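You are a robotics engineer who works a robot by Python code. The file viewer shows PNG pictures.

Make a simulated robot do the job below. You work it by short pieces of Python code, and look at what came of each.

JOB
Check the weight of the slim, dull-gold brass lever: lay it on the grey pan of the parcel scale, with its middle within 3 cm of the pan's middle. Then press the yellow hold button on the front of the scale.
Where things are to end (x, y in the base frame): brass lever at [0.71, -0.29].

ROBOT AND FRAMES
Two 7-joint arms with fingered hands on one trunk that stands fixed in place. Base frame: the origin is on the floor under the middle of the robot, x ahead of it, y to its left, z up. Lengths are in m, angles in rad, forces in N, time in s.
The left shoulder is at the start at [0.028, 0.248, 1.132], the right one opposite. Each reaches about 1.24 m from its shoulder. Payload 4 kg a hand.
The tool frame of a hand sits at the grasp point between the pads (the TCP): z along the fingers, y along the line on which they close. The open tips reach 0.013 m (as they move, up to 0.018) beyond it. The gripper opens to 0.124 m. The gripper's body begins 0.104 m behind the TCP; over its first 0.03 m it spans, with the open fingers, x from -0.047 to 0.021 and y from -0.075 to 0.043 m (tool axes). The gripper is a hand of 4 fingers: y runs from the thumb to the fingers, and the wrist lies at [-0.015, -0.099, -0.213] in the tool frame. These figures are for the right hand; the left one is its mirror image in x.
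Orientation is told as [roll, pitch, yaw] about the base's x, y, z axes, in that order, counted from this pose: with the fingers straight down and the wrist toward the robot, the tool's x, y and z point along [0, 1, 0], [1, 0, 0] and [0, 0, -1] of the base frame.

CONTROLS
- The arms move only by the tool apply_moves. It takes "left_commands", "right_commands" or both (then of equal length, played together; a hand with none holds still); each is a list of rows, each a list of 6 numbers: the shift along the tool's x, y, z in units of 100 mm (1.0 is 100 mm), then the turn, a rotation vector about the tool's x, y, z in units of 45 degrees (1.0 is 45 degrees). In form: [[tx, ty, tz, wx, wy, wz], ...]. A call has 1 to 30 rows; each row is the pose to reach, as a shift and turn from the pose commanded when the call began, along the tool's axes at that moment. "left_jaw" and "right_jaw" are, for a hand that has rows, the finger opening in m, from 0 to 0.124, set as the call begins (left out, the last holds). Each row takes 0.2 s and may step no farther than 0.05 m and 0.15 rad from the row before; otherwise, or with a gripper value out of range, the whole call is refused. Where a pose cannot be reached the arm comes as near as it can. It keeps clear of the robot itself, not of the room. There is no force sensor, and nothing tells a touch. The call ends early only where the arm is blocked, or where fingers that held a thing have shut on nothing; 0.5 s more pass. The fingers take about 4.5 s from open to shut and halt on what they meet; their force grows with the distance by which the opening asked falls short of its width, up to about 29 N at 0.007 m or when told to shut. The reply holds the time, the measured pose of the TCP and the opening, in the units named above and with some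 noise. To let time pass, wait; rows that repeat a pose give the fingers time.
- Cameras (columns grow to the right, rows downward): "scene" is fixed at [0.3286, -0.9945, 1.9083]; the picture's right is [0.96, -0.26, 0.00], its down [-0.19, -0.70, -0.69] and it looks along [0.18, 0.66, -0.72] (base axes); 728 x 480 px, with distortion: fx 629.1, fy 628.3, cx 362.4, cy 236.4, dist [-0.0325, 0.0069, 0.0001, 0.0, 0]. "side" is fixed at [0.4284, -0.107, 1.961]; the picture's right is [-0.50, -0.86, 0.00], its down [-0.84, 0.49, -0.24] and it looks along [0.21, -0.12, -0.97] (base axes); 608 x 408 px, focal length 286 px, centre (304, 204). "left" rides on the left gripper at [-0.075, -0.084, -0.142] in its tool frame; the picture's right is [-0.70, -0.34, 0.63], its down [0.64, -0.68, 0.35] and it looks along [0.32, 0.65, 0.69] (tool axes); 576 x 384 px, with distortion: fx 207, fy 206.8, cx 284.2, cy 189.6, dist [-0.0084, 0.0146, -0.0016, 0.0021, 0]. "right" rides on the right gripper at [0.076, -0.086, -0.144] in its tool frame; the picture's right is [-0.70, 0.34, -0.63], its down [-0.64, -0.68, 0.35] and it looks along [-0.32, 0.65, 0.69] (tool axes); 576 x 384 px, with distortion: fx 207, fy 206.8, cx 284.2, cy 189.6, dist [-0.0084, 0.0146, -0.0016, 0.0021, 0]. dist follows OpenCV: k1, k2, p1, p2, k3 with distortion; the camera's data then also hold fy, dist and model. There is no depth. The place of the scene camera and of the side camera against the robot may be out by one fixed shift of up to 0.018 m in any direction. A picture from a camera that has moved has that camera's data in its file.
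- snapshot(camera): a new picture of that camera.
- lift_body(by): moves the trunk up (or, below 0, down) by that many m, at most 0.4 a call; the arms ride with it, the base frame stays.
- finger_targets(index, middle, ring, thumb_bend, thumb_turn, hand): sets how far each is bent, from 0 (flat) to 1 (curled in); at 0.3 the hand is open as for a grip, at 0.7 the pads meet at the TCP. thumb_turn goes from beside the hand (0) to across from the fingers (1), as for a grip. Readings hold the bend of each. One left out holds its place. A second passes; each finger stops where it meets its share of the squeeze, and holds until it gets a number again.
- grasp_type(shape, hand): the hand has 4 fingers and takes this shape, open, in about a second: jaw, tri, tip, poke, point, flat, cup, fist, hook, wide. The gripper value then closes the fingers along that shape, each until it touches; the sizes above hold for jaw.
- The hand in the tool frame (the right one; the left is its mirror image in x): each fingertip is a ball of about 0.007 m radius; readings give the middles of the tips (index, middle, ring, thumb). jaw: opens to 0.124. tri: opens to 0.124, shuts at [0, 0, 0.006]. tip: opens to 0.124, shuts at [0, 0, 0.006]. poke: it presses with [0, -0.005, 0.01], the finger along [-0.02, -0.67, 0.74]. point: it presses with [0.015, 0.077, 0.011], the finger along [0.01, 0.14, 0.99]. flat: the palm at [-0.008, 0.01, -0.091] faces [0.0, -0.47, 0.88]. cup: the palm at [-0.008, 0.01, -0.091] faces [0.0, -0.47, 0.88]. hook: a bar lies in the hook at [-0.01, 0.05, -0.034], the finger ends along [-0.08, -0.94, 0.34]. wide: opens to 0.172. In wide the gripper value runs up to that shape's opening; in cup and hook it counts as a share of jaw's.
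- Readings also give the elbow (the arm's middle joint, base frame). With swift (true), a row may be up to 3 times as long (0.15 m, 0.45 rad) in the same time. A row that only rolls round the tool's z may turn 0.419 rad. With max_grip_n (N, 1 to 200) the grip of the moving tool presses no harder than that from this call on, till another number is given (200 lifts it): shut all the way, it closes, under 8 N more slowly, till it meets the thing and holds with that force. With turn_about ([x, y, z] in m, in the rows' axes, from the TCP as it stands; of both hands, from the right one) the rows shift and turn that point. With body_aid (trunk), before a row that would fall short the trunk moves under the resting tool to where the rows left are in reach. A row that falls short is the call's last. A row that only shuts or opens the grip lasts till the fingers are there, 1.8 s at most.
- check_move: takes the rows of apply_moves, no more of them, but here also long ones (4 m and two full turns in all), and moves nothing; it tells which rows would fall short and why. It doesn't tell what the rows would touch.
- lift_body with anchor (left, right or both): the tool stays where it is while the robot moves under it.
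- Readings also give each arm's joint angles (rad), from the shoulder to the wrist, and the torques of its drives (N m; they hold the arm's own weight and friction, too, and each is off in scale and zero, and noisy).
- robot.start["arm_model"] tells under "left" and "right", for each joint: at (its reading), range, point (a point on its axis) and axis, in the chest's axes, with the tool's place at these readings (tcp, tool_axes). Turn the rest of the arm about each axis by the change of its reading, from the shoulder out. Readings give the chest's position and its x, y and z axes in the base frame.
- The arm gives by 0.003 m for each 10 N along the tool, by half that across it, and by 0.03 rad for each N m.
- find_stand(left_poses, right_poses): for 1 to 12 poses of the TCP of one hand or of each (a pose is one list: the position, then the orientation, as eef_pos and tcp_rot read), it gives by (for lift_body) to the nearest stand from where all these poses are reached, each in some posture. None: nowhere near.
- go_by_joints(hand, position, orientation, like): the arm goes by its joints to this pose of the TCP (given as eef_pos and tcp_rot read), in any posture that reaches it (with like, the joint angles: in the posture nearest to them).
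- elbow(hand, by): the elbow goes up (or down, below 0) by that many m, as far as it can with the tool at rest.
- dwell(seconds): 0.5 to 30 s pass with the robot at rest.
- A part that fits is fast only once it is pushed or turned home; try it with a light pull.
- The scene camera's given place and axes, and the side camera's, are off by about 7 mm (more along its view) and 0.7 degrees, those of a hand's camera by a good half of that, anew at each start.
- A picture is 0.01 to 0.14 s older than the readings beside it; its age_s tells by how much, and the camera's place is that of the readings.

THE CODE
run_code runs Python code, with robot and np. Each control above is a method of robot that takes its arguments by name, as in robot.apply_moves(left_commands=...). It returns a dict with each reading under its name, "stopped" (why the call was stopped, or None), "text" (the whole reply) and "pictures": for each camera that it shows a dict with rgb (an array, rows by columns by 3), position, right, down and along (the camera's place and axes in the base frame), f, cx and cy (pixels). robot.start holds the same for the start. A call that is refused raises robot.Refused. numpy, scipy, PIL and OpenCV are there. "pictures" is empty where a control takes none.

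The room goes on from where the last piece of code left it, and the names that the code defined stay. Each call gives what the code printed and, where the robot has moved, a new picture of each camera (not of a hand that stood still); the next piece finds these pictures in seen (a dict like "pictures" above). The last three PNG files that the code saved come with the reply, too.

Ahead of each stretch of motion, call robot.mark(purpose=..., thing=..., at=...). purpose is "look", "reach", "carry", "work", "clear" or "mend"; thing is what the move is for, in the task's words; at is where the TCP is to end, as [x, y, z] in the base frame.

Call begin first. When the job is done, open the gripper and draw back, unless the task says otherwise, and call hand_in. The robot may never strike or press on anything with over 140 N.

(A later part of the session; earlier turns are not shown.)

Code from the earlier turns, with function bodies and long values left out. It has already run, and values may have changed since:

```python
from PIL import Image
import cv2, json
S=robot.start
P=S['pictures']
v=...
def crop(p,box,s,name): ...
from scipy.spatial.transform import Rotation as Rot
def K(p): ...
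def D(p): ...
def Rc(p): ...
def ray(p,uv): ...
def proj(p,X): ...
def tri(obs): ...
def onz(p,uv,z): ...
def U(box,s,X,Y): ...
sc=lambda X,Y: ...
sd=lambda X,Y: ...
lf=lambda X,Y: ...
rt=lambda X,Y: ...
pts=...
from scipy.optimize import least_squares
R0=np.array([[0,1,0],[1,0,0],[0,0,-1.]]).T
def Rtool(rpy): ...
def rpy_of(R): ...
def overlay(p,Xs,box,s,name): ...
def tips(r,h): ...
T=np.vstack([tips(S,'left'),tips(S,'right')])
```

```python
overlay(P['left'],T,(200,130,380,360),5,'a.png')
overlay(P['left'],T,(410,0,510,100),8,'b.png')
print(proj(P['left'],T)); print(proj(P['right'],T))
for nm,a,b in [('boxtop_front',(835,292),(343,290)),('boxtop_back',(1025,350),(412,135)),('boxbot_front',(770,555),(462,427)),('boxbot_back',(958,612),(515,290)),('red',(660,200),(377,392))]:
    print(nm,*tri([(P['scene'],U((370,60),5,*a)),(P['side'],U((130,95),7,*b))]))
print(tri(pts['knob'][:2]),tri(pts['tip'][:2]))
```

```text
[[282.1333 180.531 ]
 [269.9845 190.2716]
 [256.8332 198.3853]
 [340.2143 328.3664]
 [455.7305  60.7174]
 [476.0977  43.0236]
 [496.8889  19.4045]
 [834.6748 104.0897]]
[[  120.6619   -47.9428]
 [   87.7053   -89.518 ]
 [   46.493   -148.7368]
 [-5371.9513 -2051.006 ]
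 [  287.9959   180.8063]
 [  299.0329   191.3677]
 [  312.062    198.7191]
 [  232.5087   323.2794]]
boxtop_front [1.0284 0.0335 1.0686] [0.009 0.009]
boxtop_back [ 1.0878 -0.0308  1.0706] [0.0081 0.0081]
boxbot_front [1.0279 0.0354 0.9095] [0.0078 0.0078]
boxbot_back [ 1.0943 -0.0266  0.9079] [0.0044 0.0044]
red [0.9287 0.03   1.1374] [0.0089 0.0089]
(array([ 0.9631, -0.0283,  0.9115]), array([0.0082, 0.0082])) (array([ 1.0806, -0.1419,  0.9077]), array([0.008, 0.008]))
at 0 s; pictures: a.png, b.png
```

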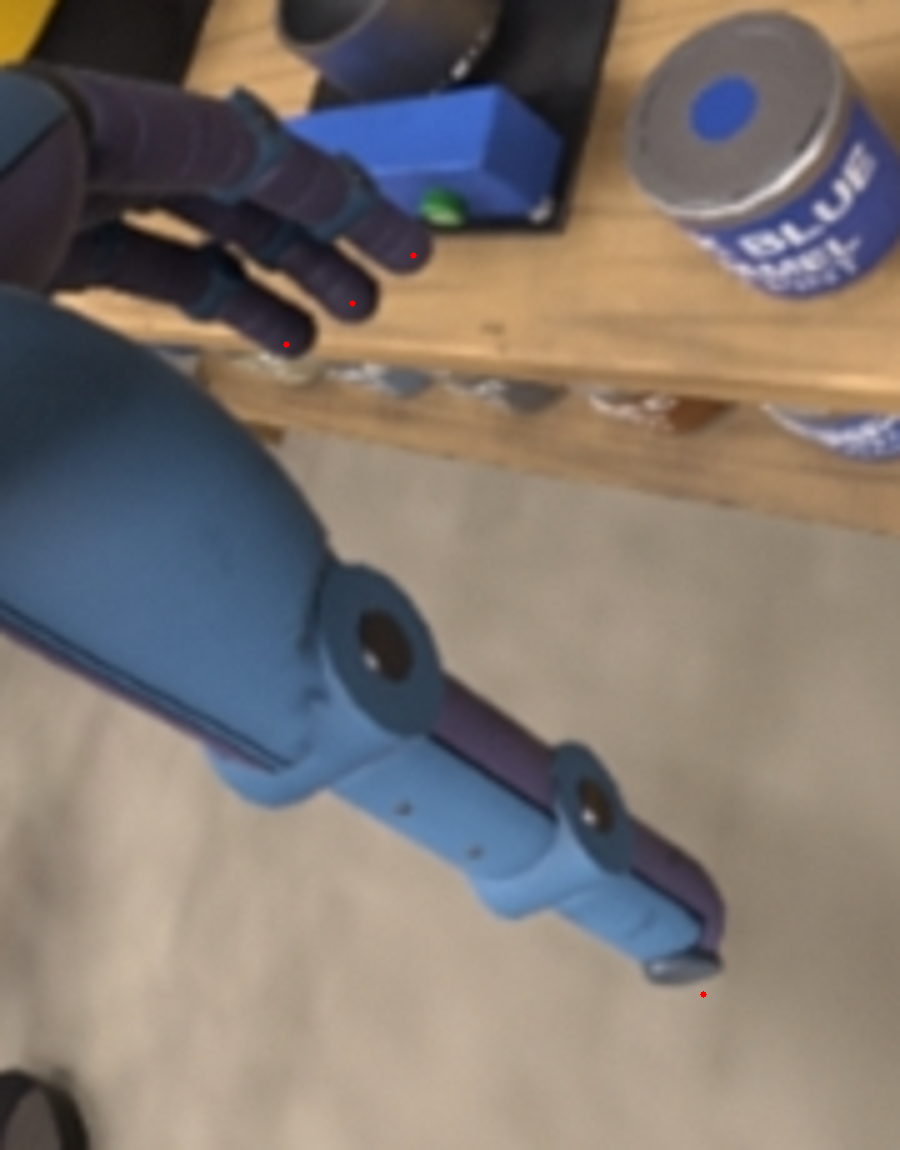

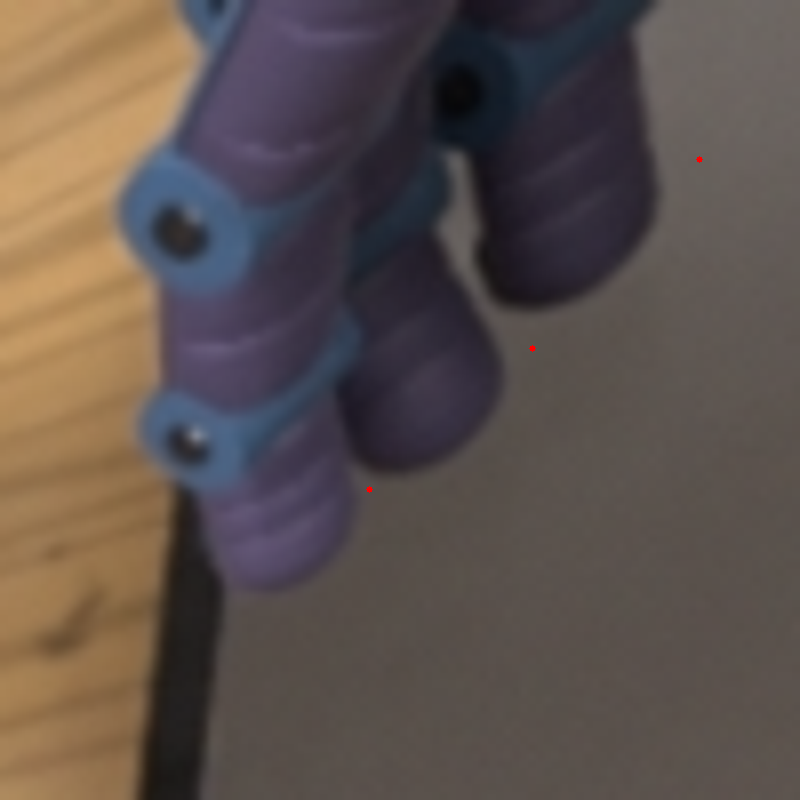

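```python
CAMS=['scene','side','left','right']
SIGT={'scene':.011,'side':.011,'left':.0035,'right':.0035}; SIGR={'scene':.009,'side':.009,'left':.005,'right':.005}
def corr(p,c):
    q=dict(p); R=Rc(p); u_,_,vt=np.linalg.svd(R); R=u_@vt
    q['position']=np.array(p['position'])+R.T@c[:3]
    R2=Rot.from_rotvec(c[3:]).as_matrix()@R
    q['right'],q['down'],q['along']=R2; return q
OBS=[]  # (point name, pic, uv, sigma)
for k,o in pts.items():
    for p,uv in o: OBS.append((k,p,uv,0.5 if k not in('tip','knob') else 0.8))
def add(k,p,box,s,X,Y,sig=.5): OBS.append((k,p,U(box,s,X,Y),sig))
add('scalebolt_FR',P['scene'],(290,180),4,75,594); add('scalebolt_FR',P['side'],(280,200),10,671,486)
add('scalebolt_BR',P['scene'],(290,180),4,773,927); add('scalebolt_BR',P['side'],(170,100),5,988,297,1)
add('pan_BR',P['scene'],(290,180),4,779,855); add('pan_BR',P['side'],(170,100),5,984,287,1)
add('pan_FR',P['scene'],(290,180),4,191,579); add('pan_FR',P['side'],(280,200),10,699,308,1)
add('plate_BR',P['scene'],(290,180),4,786,968); add('plate_BR',P['side'],(170,100),5,1000,291,.7)
add('plate_FL',P['side'],(170,100),5,346,618); add('plate_FL',P['left'],(290,20),5,633,858); add('plate_FL',P['right'],(140,60),4,130,527)
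add('knot',P['scene'],(400,130),5,351,351); add('knot',P['side'],(130,95),7,683,622); add('knot',P['left'],(290,20),5,409,545); add('knot',P['right'],(140,60),4,410,344)
add('green',P['side'],(130,95),7,297,708,1); add('green',P['left'],(200,130),5,443,206,1); add('green',P['right'],(0,0),1,178,41,1.5)
add('red',P['scene'],(370,60),5,660,202,1.5); add('red',P['side'],(130,95),7,375,395,1.5); add('red',P['left'],(0,0),1,270,55,2); add('red',P['right'],(0,0),1,319,5,3)
add('yellow',P['scene'],(290,180),4,160,440,1.5); add('yellow',P['side'],(280,200),10,436,432,.7)
KN=[] # known world points
for X,a in zip(T[4:7],[(474,238),(528,290),(595,328)]): KN.append((X,P['right'],U((200,130),5,*a),1.5))
for X,a in zip(T[0:3],[(404,246),(350,296),(287,330)]): KN.append((X,P['left'],U((200,130),5,*a),1.5))
for X,a in zip(T[4:7],[(280,520),(420,395),(565,215)]): KN.append((X,P['left'],U((410,0),8,*a),4))
KN.append((T[0],P['scene'],U((370,60),5,139,190),1.2)); KN.append((T[6],P['scene'],U((370,60),5,318,586),1.2))
def BA():
    names=sorted({o[0] for o in OBS}); names=[n for n in names if sum(o[0]==n for o in OBS)>1]
    X0=np.array([tri([(o[1],o[2]) for o in OBS if o[0]==n])[0] for n in names])
    pics={id(o[1]):o[1] for o in OBS+KN}
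    hp=[i for i,p in pics.items() if p['name'] in('left','right')]
    n0=24+6*len(hp)
    def cams(x):
        C={c:x[6*i:6*i+6] for i,c in enumerate(CAMS)}
        return C,{i:corr(p,C[p['name']]+(x[24+6*hp.index(i):30+6*hp.index(i)] if i in hp else 0)) for i,p in pics.items()}
    def f(x):
        C,Q=cams(x); X=x[n0:].reshape(-1,3); r=[]
        for n,p,uv,s in OBS:
            if n in names: r.append((proj(Q[id(p)],X[names.index(n)])[0]-uv)/s)
        for Xk,p,uv,s in KN: r.append((proj(Q[id(p)],Xk)[0]-uv)/s)
        for c in CAMS: r+= [C[c][:3]/SIGT[c],C[c][3:]/SIGR[c]]
        for j in range(len(hp)): r+=[x[24+6*j:27+6*j]/.0007,x[27+6*j:30+6*j]/.0015]
        return np.concatenate(r)
    s=least_squares(f,np.r_[np.zeros(n0),X0.ravel()],loss='soft_l1',f_scale=2,x_scale=.01)
    cov=np.linalg.inv(s.jac.T@s.jac); sg=np.sqrt(np.diag(cov))
    C,Q=cams(s.x); W=dict(zip(names,s.x[n0:].reshape(-1,3)))
    print('cost',s.cost,'n',len(s.fun)-len(s.x))
    for c in CAMS: print(c,C[c])
    for i,n in enumerate(names): print(f'{n:16s}',W[n],sg[n0+3*i:n0+3+3*i],[round(float(np.linalg.norm(proj(Q[id(o[1])],W[n])[0]-o[2])),1) for o in OBS if o[0]==n])
    print('known',[np.round(proj(Q[id(p)],X)[0]-uv,1).tolist() for X,p,uv,s_ in KN])
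    return C,W,Q
C,W,Q=BA()
print('pan mid',(W['pan_FL']+W['pan_BR']+W['pan_BL']+W['pan_FR'])/4)
```

```text
cost 14.669650244225053 n 81
scene [ 0.0026  0.0037  0.0057 -0.0034 -0.0094 -0.0014]
side [-0.0008  0.0008  0.006  -0.0003 -0.0021 -0.0022]
left [ 0.0016  0.0023 -0.0112  0.0006  0.0009  0.0012]
right [-0.0054  0.0024  0.0081  0.0071  0.002   0.0025]
can              [0.804  0.0479 0.986 ] [0.0033 0.001  0.0036] [0.1, 0.1, 0.1]
green            [0.9209 0.1716 0.9306] [0.0068 0.0035 0.0069] [0.3, 0.2, 0.2]
knob             [ 0.9709 -0.032   0.9081] [0.0034 0.0015 0.0033] [0.3, 0.1, 0.1, 0.3]
knot             [ 0.8741 -0.0226  0.8985] [0.0025 0.0011 0.0029] [0.2, 0.2, 0.2, 0.3]
mixbolt_back     [ 1.0952 -0.0566  0.9076] [0.0039 0.0016 0.0031] [0.3, 0.0, 0.1, 0.3]
mixbolt_front    [0.8966 0.1382 0.9082] [0.0032 0.0018 0.0036] [0.4, 0.2, 0.2, 0.2]
mixcorner_back   [ 1.096 -0.073  0.902] [0.0039 0.0016 0.0031] [0.1, 0.1, 0.4, 0.5]
pan_BL           [ 0.9542 -0.2536  0.9425] [0.0032 0.0027 0.0037] [0.1, 0.2]
pan_BR           [ 0.6837 -0.5286  0.9501] [0.0033 0.0041 0.0059] [0.1, 0.8]
pan_FL           [ 0.7475 -0.0551  0.9485] [0.0017 0.001  0.0024] [0.0, 0.1, 0.1]
pan_FR           [ 0.4787 -0.323   0.9507] [0.0025 0.0039 0.0056] [0.0, 0.3]
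plate_BR         [ 0.6827 -0.5567  0.9025] [0.0032 0.004  0.0054] [0.0, 0.2]
plate_FL         [0.7104 0.0091 0.9054] [0.0028 0.001  0.0064] [0.2, 0.1, 0.1]
red              [0.9396 0.0314 1.1273] [0.0042 0.0022 0.0027] [0.5, 0.8, 0.4, 0.2]
scalebolt        [ 0.7112 -0.0065  0.9087] [0.0017 0.001  0.003 ] [0.0, 0.1, 0.2, 0.1]
scalebolt_BR     [ 0.6814 -0.5417  0.9124] [0.0034 0.0042 0.0062] [0.0, 0.0]
scalebolt_FR     [ 0.4295 -0.2879  0.9099] [0.0025 0.0031 0.0047] [0.0, 0.1]
tip              [ 1.0876 -0.1467  0.9061] [0.004  0.002  0.0033] [0.1, 0.3, 0.1, 0.1]
yellow           [ 0.4882 -0.2222  0.9294] [0.0028 0.0032 0.0061] [0.1, 0.0]
known [[-0.5, -0.7], [0.0, 0.0], [0.1, 0.1], [0.6, -0.1], [-0.2, -0.8], [-0.1, 0.2], [0.2, 1.1], [1.3, 0.4], [1.6, 1.4], [-0.4, 1.1], [-0.8, 0.2]]
pan mid [ 0.716  -0.2901  0.948 ]
at 0 s; pictures: none, as the robot has not moved
```

```python
from scipy.spatial.transform import Slerp
def avg(n=12,cam='right'):
    rs=[robot.snapshot(camera=cam) for _ in range(n)]
    return rs
rs=avg(10); print(rs[0].keys(), rs[-1]['clock'])
E=np.array([r['right_eef_pos']+r['right_tcp_rot'] if isinstance(r['right_eef_pos'],list) else np.r_[r['right_eef_pos'],r['right_tcp_rot']] for r in rs]); print(E.mean(0),E.std(0))
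print(np.array([r['pictures']['right']['position'] for r in rs]).mean(0),np.array([r['pictures']['right']['position'] for r in rs]).std(0),np.array([r['pictures']['right']['along'] for r in rs]).std(0))
CMD={'right':(E.mean(0)[:3],Rtool(E.mean(0)[3:]))}
def rows_of(poses,h='right'):
    p0,Rr=CMD[h]
    return [list(map(float,np.r_[Rr.T@(p-p0)/.1,Rot.from_matrix(Rr.T@R).as_rotvec()/(np.pi/4)])) for p,R in poses]
def bez(cp,t):
    cp=[np.array(c,float) for c in cp]
    while len(cp)>1: cp=[a*(1-t)+b*t for a,b in zip(cp,cp[1:])]
    return cp[0]
def path(cp,Ra,Rb,n,r0=0,r1=1):
    ts=np.linspace(0,1,400); B=np.array([bez(cp,t) for t in ts]); L=np.r_[0,np.cumsum(np.linalg.norm(np.diff(B,axis=0),axis=1))]+ts*1e-9
    sl=Slerp([0,1],Rot.from_matrix([Ra,Rb])); out=[]
    for i in range(1,n+1):
        x=i/n; s=.3*x+.7*(.5-.5*np.cos(np.pi*x)); t=np.interp(s*L[-1],L,ts)
        out.append((bez(cp,t),sl(np.clip((s-r0)/(r1-r0),0,1)).as_matrix()))
    return out
d=W['tip']-W['knob']; ang=np.arctan2(d[1],d[0]); print(np.degrees(ang))
u=np.array([np.cos(ang),np.sin(ang),0]); v=np.array([-u[1],u[0],0]); ez=np.array([0,0,1.])
G=W['knob']+u*0.067; Rg=Rtool([0,0,ang+np.pi/2]); H=np.r_[G[:2],0.975]-v*0.004
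p0,Ra=CMD['right']
ps=path([p0,p0+u*.16+v*.05,H-v*.06+ez*.09,H],Ra,Rg,16,0,.85)
for p,R in ps: print(round(p@u,3),round(p@v,3),round(p[2],3),np.degrees(rpy_of(R)[2]).round(1),'red in tool',R.T@(W['red']-p))
print(robot.check_move(right_commands=rows_of(ps+[(np.r_[G[:2],.913],Rg),(np.r_[G[:2],1.0],Rg),(np.array([.71,-.29,.965]),Rg)]))['text'])
```

```text
Traceback (most recent call last):
  File "code7", line 6, in <module>
    rs=avg(10); print(rs[0].keys(), rs[-1]['clock'])
                                    ~~~~~~^^^^^^^^^
KeyError: 'clock'
at 0 s; pictures: none, as the robot has not moved
```

```python
print(rs[0].keys(), rs[0]['text'])
for r in rs[:4]: print({a:b for a,b in r['pictures']['right'].items() if a in('position','along','right','age_s')})
print(np.abs(rs[0]['pictures']['right']['rgb'].astype(float)-rs[1]['pictures']['right']['rgb']).mean())
```

```text
dict_keys(['stopped', 'text', 'taken', 'pictures']) taken
{'position': array([ 0.578 , -0.0064,  1.2178]), 'right': array([ 0.3381, -0.6968,  0.6327]), 'along': array([ 0.6488, -0.3144, -0.693 ]), 'age_s': 0.039}
{'position': array([ 0.578 , -0.0064,  1.2178]), 'right': array([ 0.3381, -0.6968,  0.6327]), 'along': array([ 0.6488, -0.3144, -0.693 ]), 'age_s': 0.039}
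{'position': array([ 0.578 , -0.0064,  1.2178]), 'right': array([ 0.3381, -0.6968,  0.6327]), 'along': array([ 0.6488, -0.3144, -0.693 ]), 'age_s': 0.039}
{'position': array([ 0.578 , -0.0064,  1.2178]), 'right': array([ 0.3381, -0.6968,  0.6327]), 'along': array([ 0.6488, -0.3144, -0.693 ]), 'age_s': 0.039}
4.400169089988426
at 0 s; pictures: none, as the robot has not moved
```

```python
CMD={'right':(np.array(S['right_eef_pos'])+[0,0,.0008],Rtool([0,0,0.001]))}
def rows_of(poses,h='right'):
    p0,Rr=CMD[h]
    return [list(map(float,np.r_[Rr.T@(p-p0)/.1,Rot.from_matrix(Rr.T@R).as_rotvec()/(np.pi/4)])) for p,R in poses]
def bez(cp,t):
    cp=[np.array(c,float) for c in cp]
    while len(cp)>1: cp=[a*(1-t)+b*t for a,b in zip(cp,cp[1:])]
    return cp[0]
def path(cp,Ra,Rb,n,r0=0,r1=1):
    ts=np.linspace(0,1,400); B=np.array([bez(cp,t) for t in ts]); L=np.r_[0,np.cumsum(np.linalg.norm(np.diff(B,axis=0),axis=1))]+ts*1e-9
    sl=Slerp([0,1],Rot.from_matrix([Ra,Rb])); out=[]
    for i in range(1,n+1):
        x=i/n; s=.3*x+.7*(.5-.5*np.cos(np.pi*x)); t=np.interp(s*L[-1],L,ts)
        out.append((bez(cp,t),sl(np.clip((s-r0)/(r1-r0),0,1)).as_matrix()))
    return out
d=W['tip']-W['knob']; ang=np.arctan2(d[1],d[0]); print(np.degrees(ang))
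u=np.array([np.cos(ang),np.sin(ang),0]); v=np.array([-u[1],u[0],0]); ez=np.array([0,0,1.])
G=W['knob']+u*0.067; Rg=Rtool([0,0,ang+np.pi/2]); H=np.r_[G[:2],0.975]-v*0.004
p0,Ra=CMD['right']
ps=path([p0,p0+u*.16+v*.05,H-v*.06+ez*.09,H],Ra,Rg,16,0,.85)
for p,R in ps: print(round(p@u,3),round(p@v,3),round(p[2],3),np.degrees(rpy_of(R)[2]).round(1),'red in tool',R.T@(W['red']-p))
print(robot.check_move(right_commands=rows_of(ps+[(np.r_[G[:2],.913],Rg),(np.r_[G[:2],1.0],Rg),(np.array([.71,-.29,.965]),Rg)]))['text'])
for nm,a,b in [('boxtop_front',(835,292),(343,290)),('boxtop_back',(1025,350),(412,135))]:
    X=tri([(Q[id(P['scene'])],U((370,60),5,*a)),(Q[id(P['side'])],U((130,95),7,*b))])[0]; print(nm,X,Rg.T@(X-H))
```

```text
-44.49610341147788
0.541 0.409 1.073 1.4 red in tool [ 0.1118  0.2696 -0.0544]
0.555 0.415 1.073 3.5 red in tool [ 0.1092  0.26   -0.0545]
0.574 0.422 1.073 6.2 red in tool [ 0.1063  0.2471 -0.0547]
0.596 0.433 1.072 9.5 red in tool [ 0.1036  0.2311 -0.0551]
0.621 0.447 1.071 13.4 red in tool [ 0.1015  0.2126 -0.0561]
0.647 0.464 1.07 17.6 red in tool [ 0.1006  0.192  -0.0578]
0.674 0.484 1.067 22.1 red in tool [ 0.1013  0.1702 -0.0606]
0.699 0.508 1.062 26.8 red in tool [ 0.1037  0.1479 -0.065 ]
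0.722 0.532 1.056 31.4 red in tool [ 0.1077  0.1261 -0.0714]
0.742 0.558 1.047 36.0 red in tool [ 0.1127  0.1058 -0.0801]
0.758 0.583 1.036 40.2 red in tool [ 0.1181  0.0878 -0.0912]
0.769 0.605 1.023 44.0 red in tool [ 0.1229  0.0728 -0.1043]
0.777 0.624 1.009 45.5 red in tool [ 0.1283  0.0572 -0.1186]
0.78 0.638 0.995 45.5 red in tool [ 0.132   0.0429 -0.1324]
0.782 0.648 0.983 45.5 red in tool [ 0.1335  0.0331 -0.1441]
0.782 0.654 0.975 45.5 red in tool [ 0.1337  0.0273 -0.1523]
every row is in reach
right fingertips at the last pose, as now bent (base frame): [[0.752, -0.236, 0.961], [0.764, -0.248, 0.961], [0.776, -0.259, 0.966], [0.66, -0.34, 0.965]]
boxtop_front [1.0375 0.0305 1.0642] [ 0.0633  0.0952 -0.0892]
boxtop_back [ 1.0968 -0.0341  1.0662] [-0.0243  0.0907 -0.0912]
at 0 s; pictures: scene, side
```

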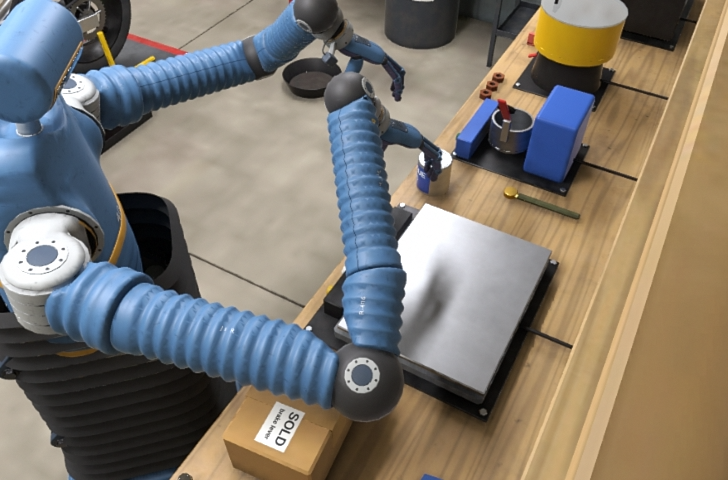

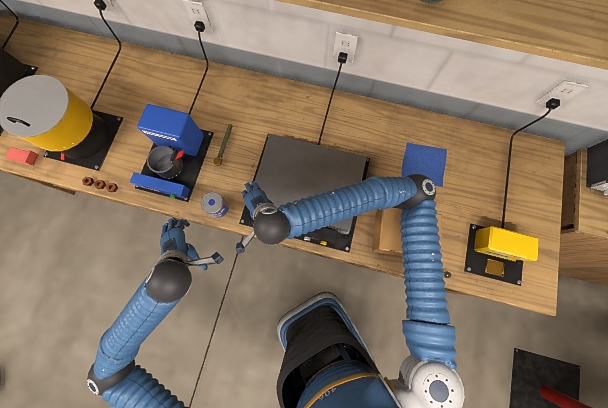

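```python
o1,d1=ray(Q[id(P['scene'])],U((290,180),4,1130,665)); o2,d2=ray(Q[id(P['side'])],(450,33))
t=np.linalg.solve(np.array([[d1@u,-d2@u],[d1[2],-d2[2]]]),np.array([(o2-o1)@u,(o2-o1)[2]])); sh=o1+t[0]*d1
print('shelf edge u,z',sh@u,sh[2])
assert sh[2]>1.42 or sh@u>0.92
LOG=[]
def go(poses,h='right',**kw):
    r=robot.apply_moves(**{h+'_commands':rows_of(poses,h)},**kw); CMD[h]=poses[-1]; LOG.append(r)
    for k,p in r['pictures'].items(): p['name']=k
    print(r['text']); print('cmd',poses[-1][0],rpy_of(poses[-1][1]),'stopped',r['stopped']); return r
robot.mark(purpose='reach',thing='brass lever',at=[float(G[0]),float(G[1]),0.914])
r1=go(ps,right_jaw=0.05)
```

```text
shelf edge u,z 0.9472973429677362 1.4454872607382447
clock: 3.7
left_eef_pos: [0.6601, 0.126, 1.1183]
left_tcp_rot: [-0.001, 0.003, 0.001]
left_opening: 0.1237
left_shape: jaw
left_bend: [0.3, 0.3, 0.3, 0.3, 0.98]
left_fingertips: [[-0.0082, 0.0691, 0.0061], [0.009, 0.0689, 0.0039], [0.0263, 0.0701, 0.0001], [0.0001, -0.0694, 0.0012]]
left_joint angles: [1.389, 0.578, -0.791, 2.066, 0.953, -2.007, 1.045]
left_joint torques: [41.2, 2.47, 12.76, 1.74, -0.58, 0.65, -0.17]
left_elbow: [0.4703, 0.5091, 1.0412]
right_eef_pos: [1.0163, -0.084, 0.978]
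right_tcp_rot: [-0.005, -0.002, 0.789]
right_opening: 0.0488
right_shape: jaw
right_bend: [0.54, 0.54, 0.54, 0.55, 1.0]
right_fingertips: [[0.0077, 0.0321, 0.004], [-0.0089, 0.0318, 0.0052], [-0.0255, 0.0332, 0.0004], [-0.0002, -0.0313, 0.0071]]
right_joint angles: [1.517, 0.302, -1.068, 0.922, 1.335, -1.213, -0.269]
right_joint torques: [32.81, -6.98, 14.39, 8.53, 0.7, 0.62, -0.34]
right_elbow: [0.5302, -0.3745, 1.0806]
right joints allow a turn about the tool's z of: [2.269, -0.698]
trunk travel left (down, up): [-0.291, 0.186]
chest position: [-0.0059, 0.0011, 1.1338]
chest axes: [[0.9961, -0.0003, -0.0882], [0.0002, 1.0, -0.0009], [0.0882, 0.0008, 0.9961]]
cmd [ 1.0159 -0.0818  0.975 ] [0.     0.     0.7942] stopped None
at 4 s; pictures: scene, right, side
```

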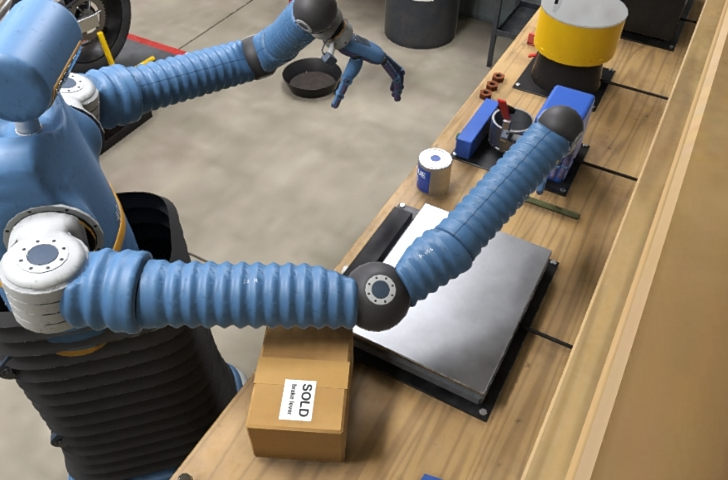

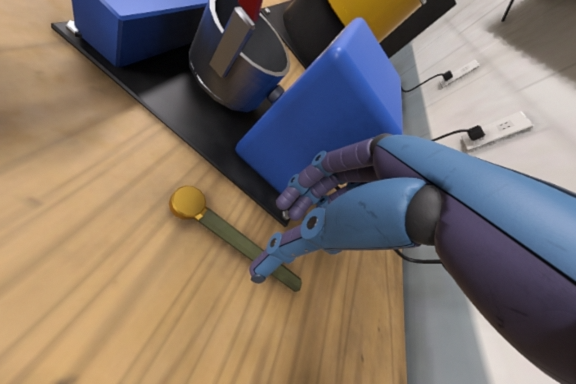

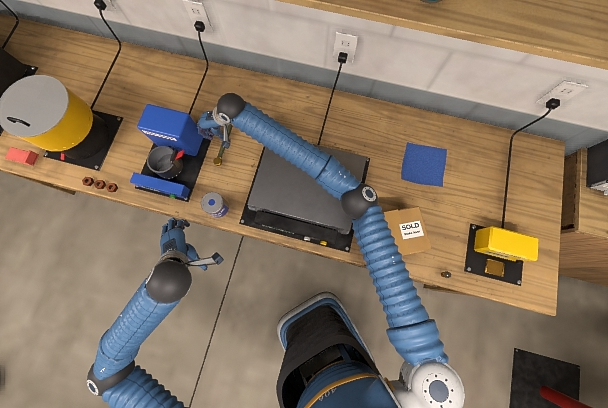

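```python
P1={k:dict(p) for k,p in seen.items()}
for k in P1: P1[k]['name']=k
def pair(pa,pb,box,s,name):
    ims=[Image.fromarray(p['rgb']).crop(box) for p in(pa,pb)]
    Image.fromarray(np.hstack([np.array(i.resize((i.width*s,i.height*s),Image.BICUBIC)) for i in ims])).save(name)
pair(P['scene'],P1['scene'],(210,300,400,480),4,'a.png')
pair(P['side'],P1['side'],(340,180,450,280),7,'b.png')
crop(P1['right'],(150,130,350,310),6,'c.png')
```

```text
at 4 s; pictures: a.png, b.png, c.png
```

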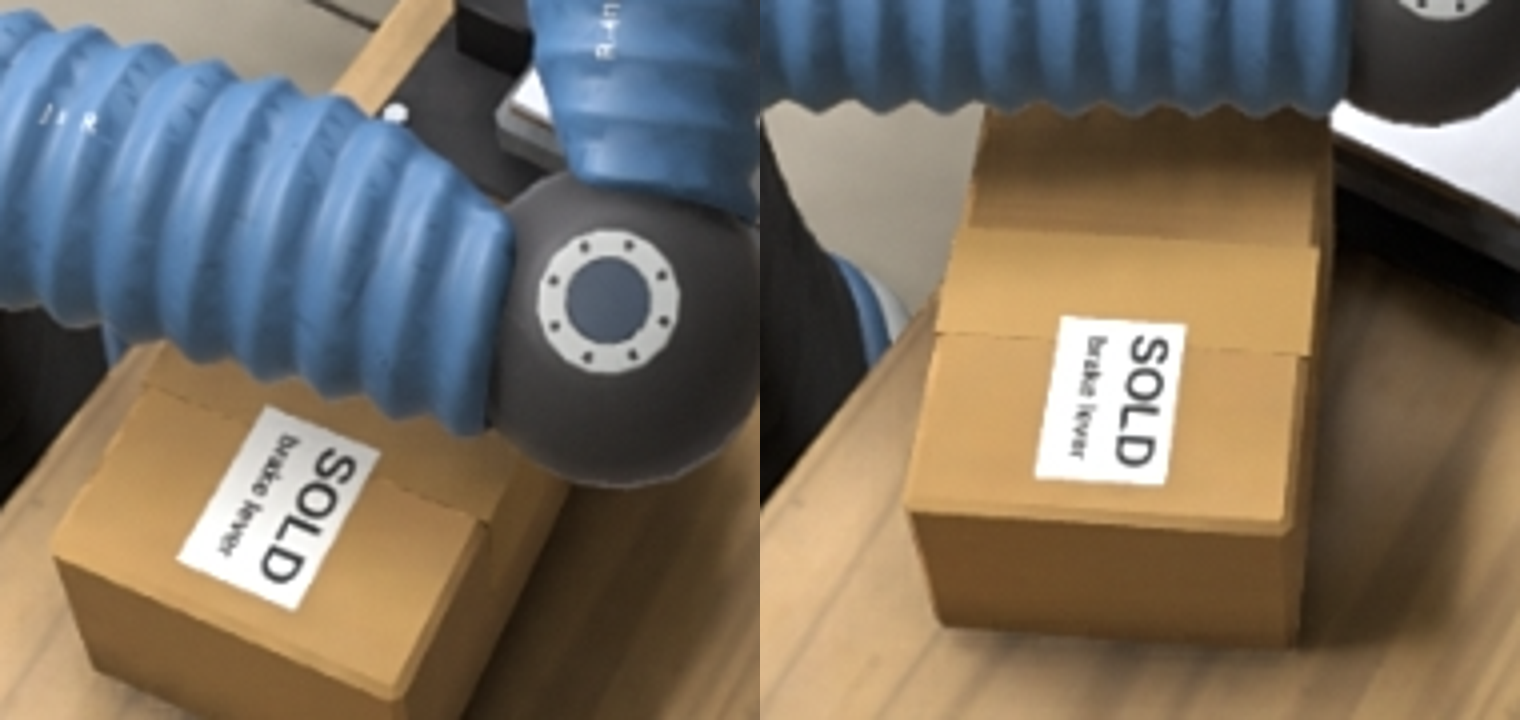

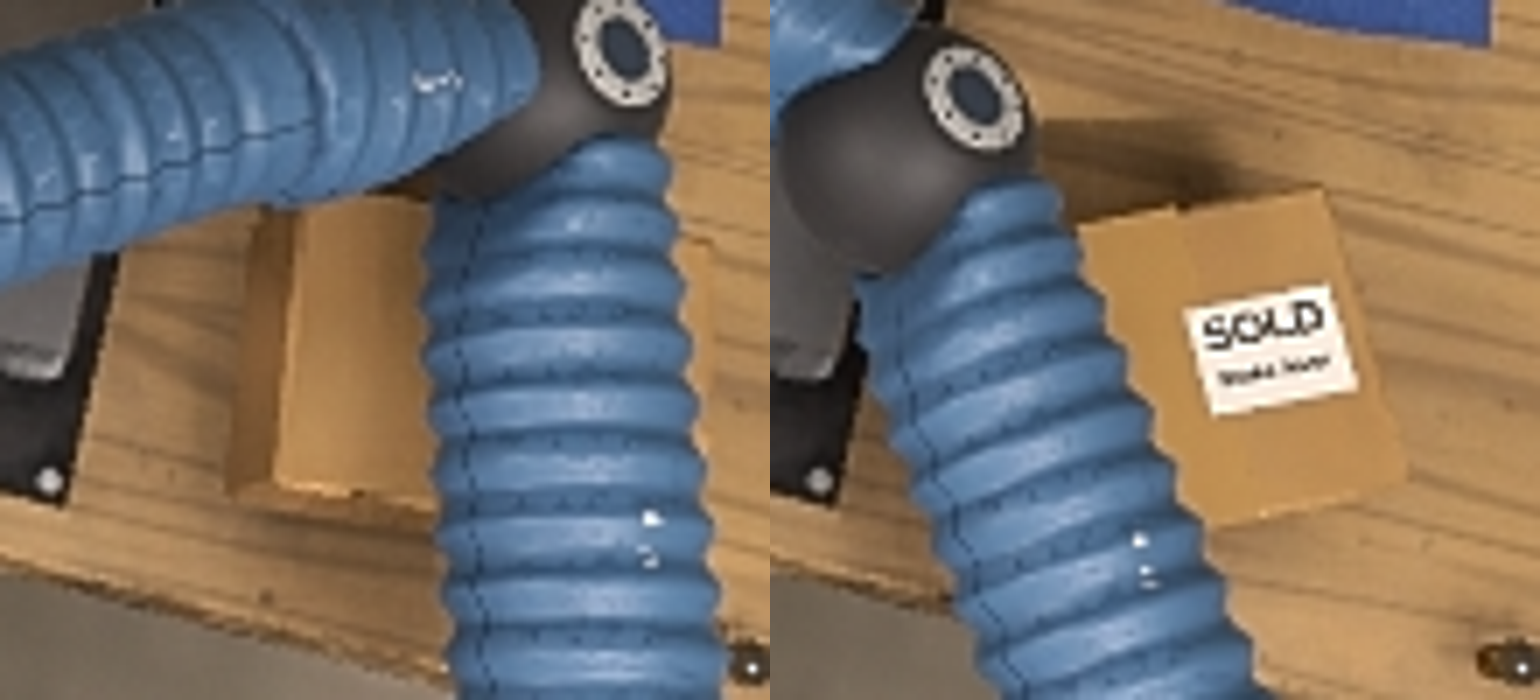

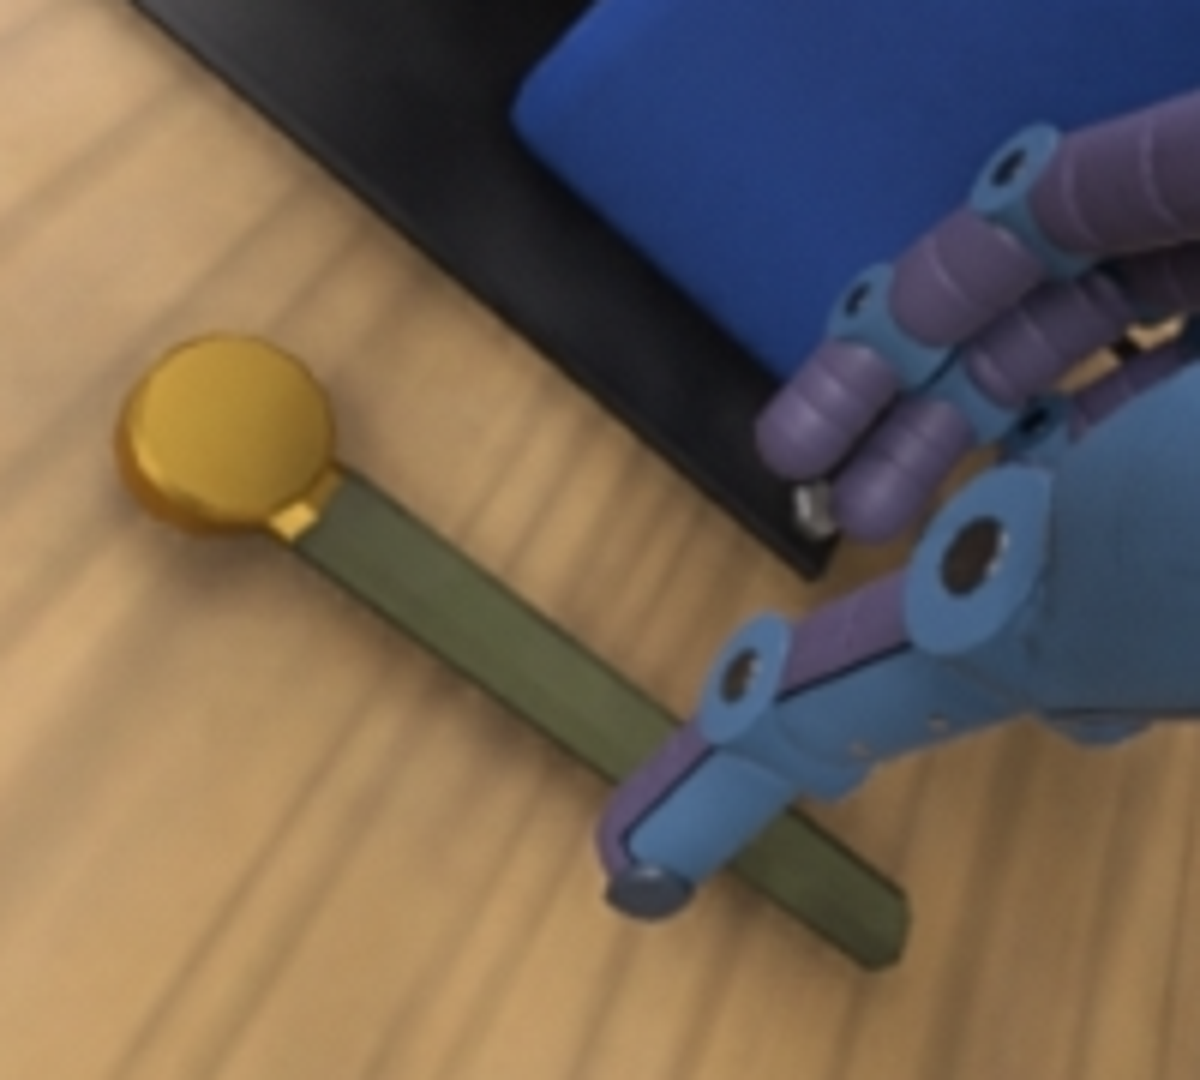

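```python
SC,SD=Q[id(P['scene'])],Q[id(P['side'])]
a1=lambda X,Y:U((210,300),4,X-760,Y); a0=lambda X,Y:U((210,300),4,X,Y)
b1=lambda X,Y:U((340,180),7,X-770,Y); b0=lambda X,Y:U((340,180),7,X,Y)
now={}
for n,a,b in [('lab1',(1061,316),(1212,416)),('lab2',(1186,324),(1185,309)),('lab3',(1165,484),(1328,283)),('lab4',(1035,477),(1358,387)),('cFR',(906,505),(1410,478)),('cBR',(1290,530),(1322,189))]:
    X,e=tri([(SC,a1(*a)),(SD,b1(*b))]); now[n]=X; print(n,X,e)
for z in(1.0,1.01,1.02,1.03):
    print(z,'FR',onz(SC,a0(53,551),z),'BR',onz(SC,a0(400,700),z),'FL',onz(SD,b0(275,480),z),'BL',onz(SD,b0(300,195),z),'BR side',onz(SD,b0(712,245),z))
print('bottom FR',onz(SC,a0(95,668),.9),'bottom FL',onz(SD,b0(228,495),.9),'BL',onz(SD,b0(262,207),.9))
print(tri([(SC,a0(400,700)),(SD,b0(712,245))]))
print('now bottom',onz(SC,a1(945,626),.9),onz(SC,a1(1295,648),.9))
for z in (1.01,1.02):
  print([onz(SC,a0(*a),z) for a in[(267,405),(381,449),(297,610),(177,559)]])
```

```text
lab1 [ 0.3616 -0.4465  1.0105] [0.0001 0.0001]
lab2 [ 0.4098 -0.4643  1.0117] [0.0005 0.0005]
lab3 [ 0.386  -0.5306  1.0121] [0.0002 0.0002]
lab4 [ 0.3383 -0.5139  1.0113] [0.0001 0.0001]
cFR [ 0.2897 -0.5109  1.0083] [0.001 0.001]
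cBR [ 0.4266 -0.5585  1.0058] [0.0013 0.0013]
1.0 FR [ 0.2513 -0.5157  1.    ] BR [ 0.366  -0.6076  1.    ] FL [ 0.3759 -0.3645  1.    ] BL [ 0.4851 -0.4525  1.    ] BR side [ 0.363  -0.6119  1.    ]
1.01 FR [ 0.2522 -0.521   1.01  ] BR [ 0.3656 -0.6119  1.01  ] FL [ 0.3765 -0.3618  1.01  ] BL [ 0.4845 -0.4489  1.01  ] BR side [ 0.3637 -0.6067  1.01  ]
1.02 FR [ 0.2531 -0.5263  1.02  ] BR [ 0.3653 -0.6162  1.02  ] FL [ 0.377  -0.3591  1.02  ] BL [ 0.4839 -0.4453  1.02  ] BR side [ 0.3644 -0.6014  1.02  ]
1.03 FR [ 0.254  -0.5316  1.03  ] BR [ 0.3649 -0.6205  1.03  ] FL [ 0.3776 -0.3564  1.03  ] BL [ 0.4833 -0.4416  1.03  ] BR side [ 0.3651 -0.5961  1.03  ]
bottom FR [ 0.2525 -0.5184  0.9   ] bottom FL [ 0.3763 -0.366   0.9   ] BL [ 0.4957 -0.4672  0.9   ]
(array([ 0.3646, -0.6095,  1.0048]), array([0.0012, 0.0012]))
now bottom [ 0.2909 -0.5104  0.9   ] [ 0.4281 -0.5582  0.9   ]
[array([ 0.3411, -0.482 ,  1.01  ]), array([ 0.3802, -0.5125,  1.01  ]), array([ 0.3363, -0.5684,  1.01  ]), array([ 0.2967, -0.5366,  1.01  ])]
[array([ 0.341 , -0.4877,  1.02  ]), array([ 0.3797, -0.5179,  1.02  ]), array([ 0.3363, -0.5731,  1.02  ]), array([ 0.2971, -0.5417,  1.02  ])]
at 4 s; pictures: none, as the robot has not moved
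```

```python
AM=S['arm_model']
def chest(r): return np.array(r['chest position']),np.array(r['chest axes']).T
def fk(q,h,ch):
    m=AM[h]; R=np.eye(3); t=np.zeros(3); Ps=[];As=[]
    for i in range(7):
        p=R@np.array(m['point'][i])+t; a=R@np.array(m['axis'][i]); a/=np.linalg.norm(a); Ps.append(p);As.append(a)
        Ri=Rot.from_rotvec(a*(q[i]-m['at'][i])).as_matrix(); R=Ri@R; t=Ri@(t-p)+p
    c,Rc_=ch
    return c+Rc_@(R@np.array(m['tcp'])+t),Rc_@R@np.array(m['tool_axes']).T,c+np.array(Ps)@Rc_.T,np.array(As)@Rc_.T
def ik(q,h,ch,p,R,w=np.ones(7),it=30):
    q=np.array(q,float); lo,hi=np.array(AM[h]['range']).T
    for _ in range(it):
        pt,Rt,Ps,As=fk(q,h,ch); e=np.r_[p-pt,Rot.from_matrix(R@Rt.T).as_rotvec()]
        if np.linalg.norm(e)<1e-4: break
        J=np.vstack([np.cross(As,pt-Ps).T,As.T])*w
        dq=w*(J.T@np.linalg.solve(J@J.T+1e-5*np.eye(6),e)); dq*=min(1,.15/np.abs(dq).max()); q=np.clip(q+dq,lo,hi)
    return q,np.linalg.norm(e)
for r in(S,r1):
    pt,Rt,Ps,As=fk(r['right_joint angles'],'right',chest(r)); print(pt,r['right_eef_pos'],rpy_of(Rt),Ps[3],r['right_elbow'],'upper axis end',Ps[1]+As[2]*.52,'wrist',Ps[5])
q=np.array(S['right_joint angles'])
for p,R in ps:
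    q,e=ik(q,'right',chest(S),p,R)
print(q,fk(q,'right',chest(S))[2][3]); print(r1['right_joint angles'])
# gravity moment arms about joint 1
for r in(S,r1):
    pt,Rt,Ps,As=fk(r['right_joint angles'],'right',chest(r)); cs=[(Ps[1]+Ps[3])/2,(Ps[3]+Ps[5])/2,(Ps[5]+pt)/2]
    print([[round(float(np.cross(c-Ps[j],[0,0,9.81])@As[j]),2) for c in cs] for j in range(4)],r['right_joint torques'])
```

```text
[ 0.6578 -0.0818  1.0779] [0.6638, -0.0826, 1.0721] [-0.0004 -0.0033 -0.0005] [ 0.4643 -0.5297  1.1026] [0.4652, -0.5293, 1.1036] upper axis end [ 0.4432 -0.556   1.0884] wrist [ 0.558  -0.0966  1.2908]
[ 1.0116 -0.0839  0.9864] [1.0163, -0.084, 0.978] [-0.0096 -0.0077  0.7899] [ 0.5313 -0.3712  1.0813] [0.5302, -0.3745, 1.0806] upper axis end [ 0.5194 -0.4018  1.0652] wrist [ 0.9498 -0.1645  1.199 ]
[ 1.5187  0.2879 -1.0787  0.8859  1.3515 -1.2059 -0.2913] [ 0.5329 -0.3634  1.0803]
[1.517, 0.302, -1.068, 0.922, 1.335, -1.213, -0.269]
[[2.14, 4.74, 5.69], [0.15, 0.07, -0.16], [0.16, 2.3, 4.62], [-1.01, -0.2, -0.23]] [41.13, 1.57, 17.49, 2.05, -0.28, 0.09, -0.28]
[[2.47, 6.99, 9.35], [0.08, 0.03, -0.16], [0.16, 1.89, 3.92], [-1.15, 0.92, 1.97]] [32.81, -6.98, 14.39, 8.53, 0.7, 0.62, -0.34]
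at 4 s; pictures: none, as the robot has not moved
```

```python
def swivel(q,h,ch,dz):
    q=np.array(q,float); pt,Rt,Ps,As=fk(q,h,ch); z1=Ps[3][2]+dz
    for _ in range(400):
        p_,R_,Ps,As=fk(q,h,ch)
        if abs(Ps[3][2]-z1)<.002: break
        J=np.vstack([np.cross(As,p_-Ps).T,As.T]); n=np.linalg.svd(J)[2][-1]
        g=(np.cross(As[:3],Ps[3]-Ps[:3])[:,2])@n[:3]
        q,e=ik(q+n*.015*np.sign(g*(z1-Ps[3][2])),h,ch,pt,Rt)
    return q
def sim(q,h,ch,poses,lab='',every=False):
    mz=9
    for p,R in poses:
        q,e=ik(q,h,ch,p,R); pt,Rt,Ps,As=fk(q,h,ch); ue=Ps[1]+As[2]*.52*(1 if h=='right' else -1); mz=min(mz,ue[2],Ps[3][2])
        if every: print('   ',q.round(2),'elbow',Ps[3].round(3),'wrist',Ps[5].round(3),round(e,4))
    print(lab,q.round(2),'elbow',Ps[3].round(3),'wrist',Ps[5].round(3),'min z',round(mz,3),'err',round(e,4)); return q
ch=chest(r1); Gp=np.r_[G[:2],.913]; Pp=np.array([.71,-.285,.963]); B=W['yellow']
def tilt(R,ax,deg): return Rot.from_rotvec(ax*np.radians(deg)).as_matrix()@R
for dz in(.1,.14,.18):
    q=swivel(r1['right_joint angles'],'right',ch,dz); print(dz,q)
    q=sim(q,'right',ch,path([H,Gp],Rg,Rg,4),' grasp')
    qp=sim(q,'right',ch,path([Gp,Gp+ez*.15,Pp+ez*.1,Pp],Rg,Rg,15),' place')
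    for yaw,tl in[(45,30),(70,30),(90,30),(110,30),(135,25)]:
        Rb=tilt(Rtool([0,0,np.radians(yaw)]),-v,tl)
        sim(qp,'right',ch,path([Pp,Pp+ez*.1,B-u*.08+ez*.12,B-u*.04],Rg,Rb,15),f'   button {yaw} {tl}')
```

```text
0.1 [ 1.7536  0.352  -1.6365  0.922   1.819  -0.965  -0.2707]
 grasp [ 1.68  0.33 -1.64  0.88  1.82 -0.91 -0.31] elbow [ 0.532 -0.38   1.142] wrist [ 0.96  -0.16   1.126] min z 1.142 err 0.0001
 place [ 1.85  1.09 -1.73  1.91  1.65 -0.91  0.03] elbow [ 0.296 -0.691  1.182] wrist [ 0.651 -0.366  1.176] min z 1.148 err 0.0
   button 45 30 [ 1.91  1.06 -1.88  2.51  0.73 -1.36  0.81] elbow [ 0.307 -0.683  1.194] wrist [ 0.407 -0.217  1.123] min z 1.184 err 0.208
   button 70 30 [ 1.93  1.08 -1.84  2.51  1.04 -1.17  0.29] elbow [ 0.295 -0.689  1.199] wrist [ 0.407 -0.224  1.145] min z 1.184 err 0.1195
   button 90 30 [ 1.93  1.06 -1.81  2.51  1.32 -1.15 -0.14] elbow [ 0.305 -0.682  1.204] wrist [ 0.406 -0.214  1.156] min z 1.184 err 0.0363
   button 110 30 [ 1.92  1.01 -1.78  2.47  1.56 -1.22 -0.52] elbow [ 0.326 -0.668  1.206] wrist [ 0.422 -0.199  1.162] min z 1.184 err 0.0
   button 135 25 [ 1.86  0.95 -1.72  2.37  1.84 -1.37 -0.98] elbow [ 0.352 -0.65   1.197] wrist [ 0.469 -0.184  1.165] min z 1.184 err 0.0
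0.14 [ 1.8496  0.3356 -1.8635  0.922   2.0366 -0.872  -0.3143]
 grasp [ 1.77  0.31 -1.87  0.88  2.03 -0.82 -0.35] elbow [ 0.531 -0.373  1.179] wrist [ 0.96  -0.16   1.126] min z 1.179 err 0.0001
 place [ 2.12  1.05 -2.07  1.91  1.75 -0.76  0.  ] elbow [ 0.294 -0.681  1.246] wrist [ 0.651 -0.366  1.176] min z 1.186 err 0.0
   button 45 30 [ 2.21  0.98 -2.2   2.51  0.71 -1.23  0.96] elbow [ 0.306 -0.662  1.282] wrist [ 0.407 -0.217  1.129] min z 1.251 err 0.211
   button 70 30 [ 2.24  1.01 -2.17  2.51  1.02 -1.02  0.39] elbow [ 0.291 -0.671  1.282] wrist [ 0.407 -0.224  1.148] min z 1.25 err 0.1213
   button 90 30 [ 2.23  0.99 -2.13  2.51  1.34 -0.98 -0.09] elbow [ 0.299 -0.665  1.285] wrist [ 0.406 -0.214  1.156] min z 1.25 err 0.0368
   button 110 30 [ 2.19  0.95 -2.08  2.47  1.61 -1.05 -0.53] elbow [ 0.318 -0.652  1.285] wrist [ 0.422 -0.199  1.162] min z 1.25 err 0.0
   button 135 25 [ 2.1   0.91 -1.99  2.37  1.9  -1.22 -1.03] elbow [ 0.345 -0.637  1.269] wrist [ 0.469 -0.184  1.165] min z 1.249 err 0.0
0.18 [ 1.9454  0.2957 -2.1039  0.922   2.2987 -0.7832 -0.3962]
 grasp [ 1.86  0.27 -2.1   0.88  2.3  -0.74 -0.43] elbow [ 0.53  -0.357  1.217] wrist [ 0.96  -0.16   1.126] min z 1.217 err 0.0001
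 place [ 2.4   0.92 -2.46  1.91  1.97 -0.56 -0.1 ] elbow [ 0.294 -0.645  1.339] wrist [ 0.651 -0.366  1.176] min z 1.224 err 0.0
   button 45 30 [ 2.51  0.79 -2.52  2.51  0.64 -1.05  1.2 ] elbow [ 0.299 -0.6    1.404] wrist [ 0.406 -0.213  1.138] min z 1.345 err 0.2155
   button 70 30 [ 2.58  0.79 -2.56  2.51  0.93 -0.75  0.63] elbow [ 0.28  -0.602  1.419] wrist [ 0.407 -0.222  1.153] min z 1.343 err 0.1245
   button 90 30 [ 2.57  0.78 -2.53  2.51  1.33 -0.66  0.02] elbow [ 0.284 -0.599  1.419] wrist [ 0.406 -0.213  1.158] min z 1.341 err 0.0378
   button 110 30 [ 2.48  0.8  -2.42  2.47  1.69 -0.79 -0.55] elbow [ 0.304 -0.603  1.394] wrist [ 0.422 -0.199  1.162] min z 1.34 err 0.0
   button 135 25 [ 2.33  0.82 -2.25  2.37  1.99 -1.05 -1.1 ] elbow [ 0.335 -0.607  1.35 ] wrist [ 0.469 -0.184  1.165] min z 1.336 err 0.0
at 4 s; pictures: none, as the robot has not moved
```

```python
robot.mark(purpose='mend',thing='elbow off the cardboard box',at=[float(x) for x in H])
r2=robot.elbow(hand='right',by=0.12); print(r2['text'],r2['stopped'])
```

```text
clock: 5.5
left_eef_pos: [0.6603, 0.1273, 1.1184]
left_tcp_rot: [-0.001, 0.003, 0.001]
left_opening: 0.1237
left_shape: jaw
left_bend: [0.3, 0.3, 0.3, 0.3, 0.98]
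left_fingertips: [[-0.0082, 0.0691, 0.0061], [0.009, 0.0689, 0.0039], [0.0263, 0.0701, 0.0001], [0.0001, -0.0694, 0.0012]]
left_joint angles: [1.398, 0.578, -0.787, 2.068, 0.958, -2.012, 1.045]
left_joint torques: [41.64, 1.25, 13.68, 0.69, -0.7, 0.51, -0.15]
left_elbow: [0.4694, 0.5105, 1.0394]
right_eef_pos: [1.016, -0.0837, 0.9723]
right_tcp_rot: [-0.003, 0.002, 0.79]
right_opening: 0.0488
right_shape: jaw
right_bend: [0.54, 0.54, 0.54, 0.55, 1.0]
right_fingertips: [[0.0077, 0.0321, 0.004], [-0.0089, 0.0318, 0.0052], [-0.0255, 0.0332, 0.0004], [-0.0002, -0.0313, 0.0071]]
right_joint angles: [1.831, 0.342, -1.815, 0.927, 1.986, -0.894, -0.297]
right_joint torques: [57.03, 0.87, 15.98, -0.75, 0.63, 0.5, -0.21]
right_elbow: [0.5268, -0.3879, 1.2046]
trunk travel left (down, up): [-0.291, 0.186]
chest position: [-0.0046, 0.0001, 1.1308]
chest axes: [[0.9957, -0.0001, -0.0927], [0.0001, 1.0, -0.0006], [0.0927, 0.0006, 0.9957]] None
at 5 s; pictures: scene, right, side
```

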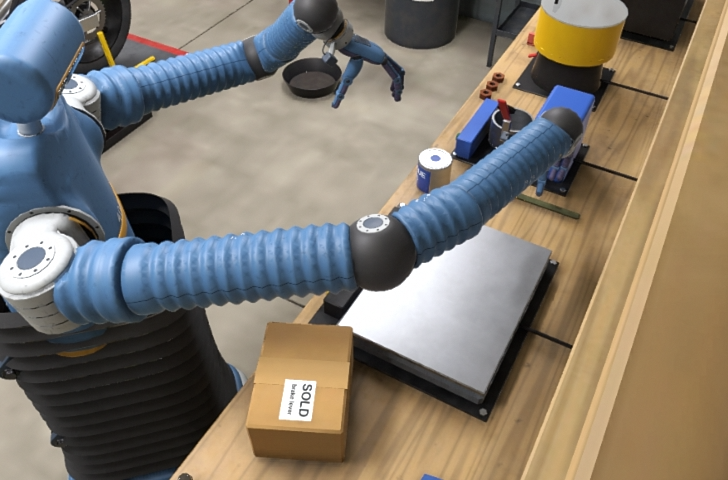

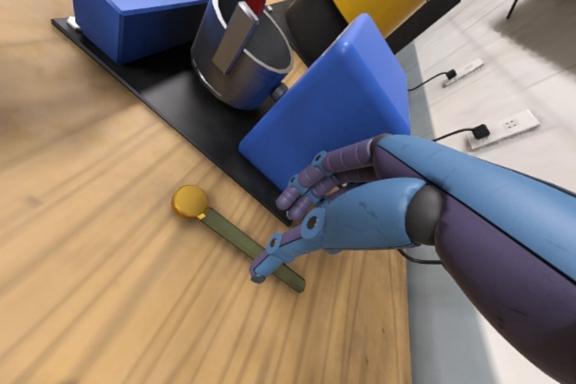

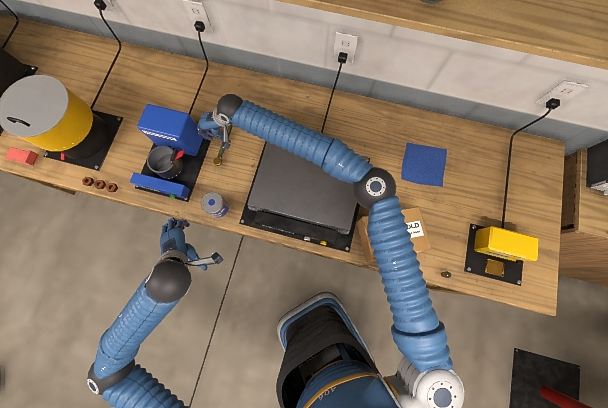

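```python
def shot(cam,n=6):
    ps_=[robot.snapshot(camera=cam)['pictures'][cam] for _ in range(n)]
    p=dict(ps_[-1]); p['rgb']=np.mean([x['rgb'] for x in ps_],0).round().astype(np.uint8); p['name']=cam; return p
P2={c:shot(c) for c in CAMS}
print({k:x for k,x in P2['right'].items() if k!='rgb'})
for p,r in((P['right'],S),(P1['right'],r1),(P2['right'],r2)):
    Rt=Rtool(r['right_tcp_rot']); print(Rt.T@(p['position']-np.array(r['right_eef_pos'])),(Rc(p)@Rt).ravel())
crop(P2['right'],(150,130,350,310),6,'a.png')
crop(P2['right'],(0,0,200,260),5,'b.png')
q2=corr(P2['right'],C['right'])
for k in('knob','tip','mixbolt_front','mixcorner_back','mixbolt_back','knot'): print(k,proj(q2,W[k]))
crop(P2['left'],(310,10,430,130),8,'c.png')
print(proj(corr(P2['left'],C['left']),tips(r2,'right')),proj(q2,tips(r2,'right')))
```

```text
{'position': array([ 0.9026, -0.0891,  1.1175]), 'right': array([ 0.7323, -0.2468,  0.6347]), 'down': array([-0.0206, -0.9396, -0.3417]), 'along': array([ 0.6807,  0.2371, -0.6932]), 'f': 207.0, 'cx': 284.2, 'cy': 189.6, 'fy': 206.8, 'dist': array([-0.0084,  0.0146, -0.0016,  0.0021,  0.    ]), 'model': 'radial', 'age_s': 0.037, 'name': 'right'}
[ 0.0764 -0.0859 -0.1455] [-0.6975  0.3354 -0.6334 -0.6434 -0.6823  0.3472 -0.3157  0.6496  0.6917]
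[ 0.0774 -0.086  -0.1437] [-0.6966  0.3373 -0.6333 -0.6446 -0.6818  0.346  -0.3151  0.6491  0.6923]
[ 0.0763 -0.0839 -0.1453] [-0.6958  0.3388 -0.6333 -0.6457 -0.6813  0.345  -0.3146  0.6489  0.6929]
knob [[188.9563 202.5547]]
tip [[301.6623 286.6453]]
mixbolt_front [[71.8267 22.9236]]
mixcorner_back [[289.2071 226.9907]]
mixbolt_back [[288.4351 214.2052]]
knot [[ 29.979  202.6841]]
[[330.9331  66.4942]
 [332.7379  61.0511]
 [332.6473  53.9622]
 [359.246   52.8055]] [[282.3815 203.5489]
 [293.5832 214.9352]
 [308.952  222.9268]
 [258.0618 272.1337]]
at 5 s; pictures: a.png, b.png, c.png
```

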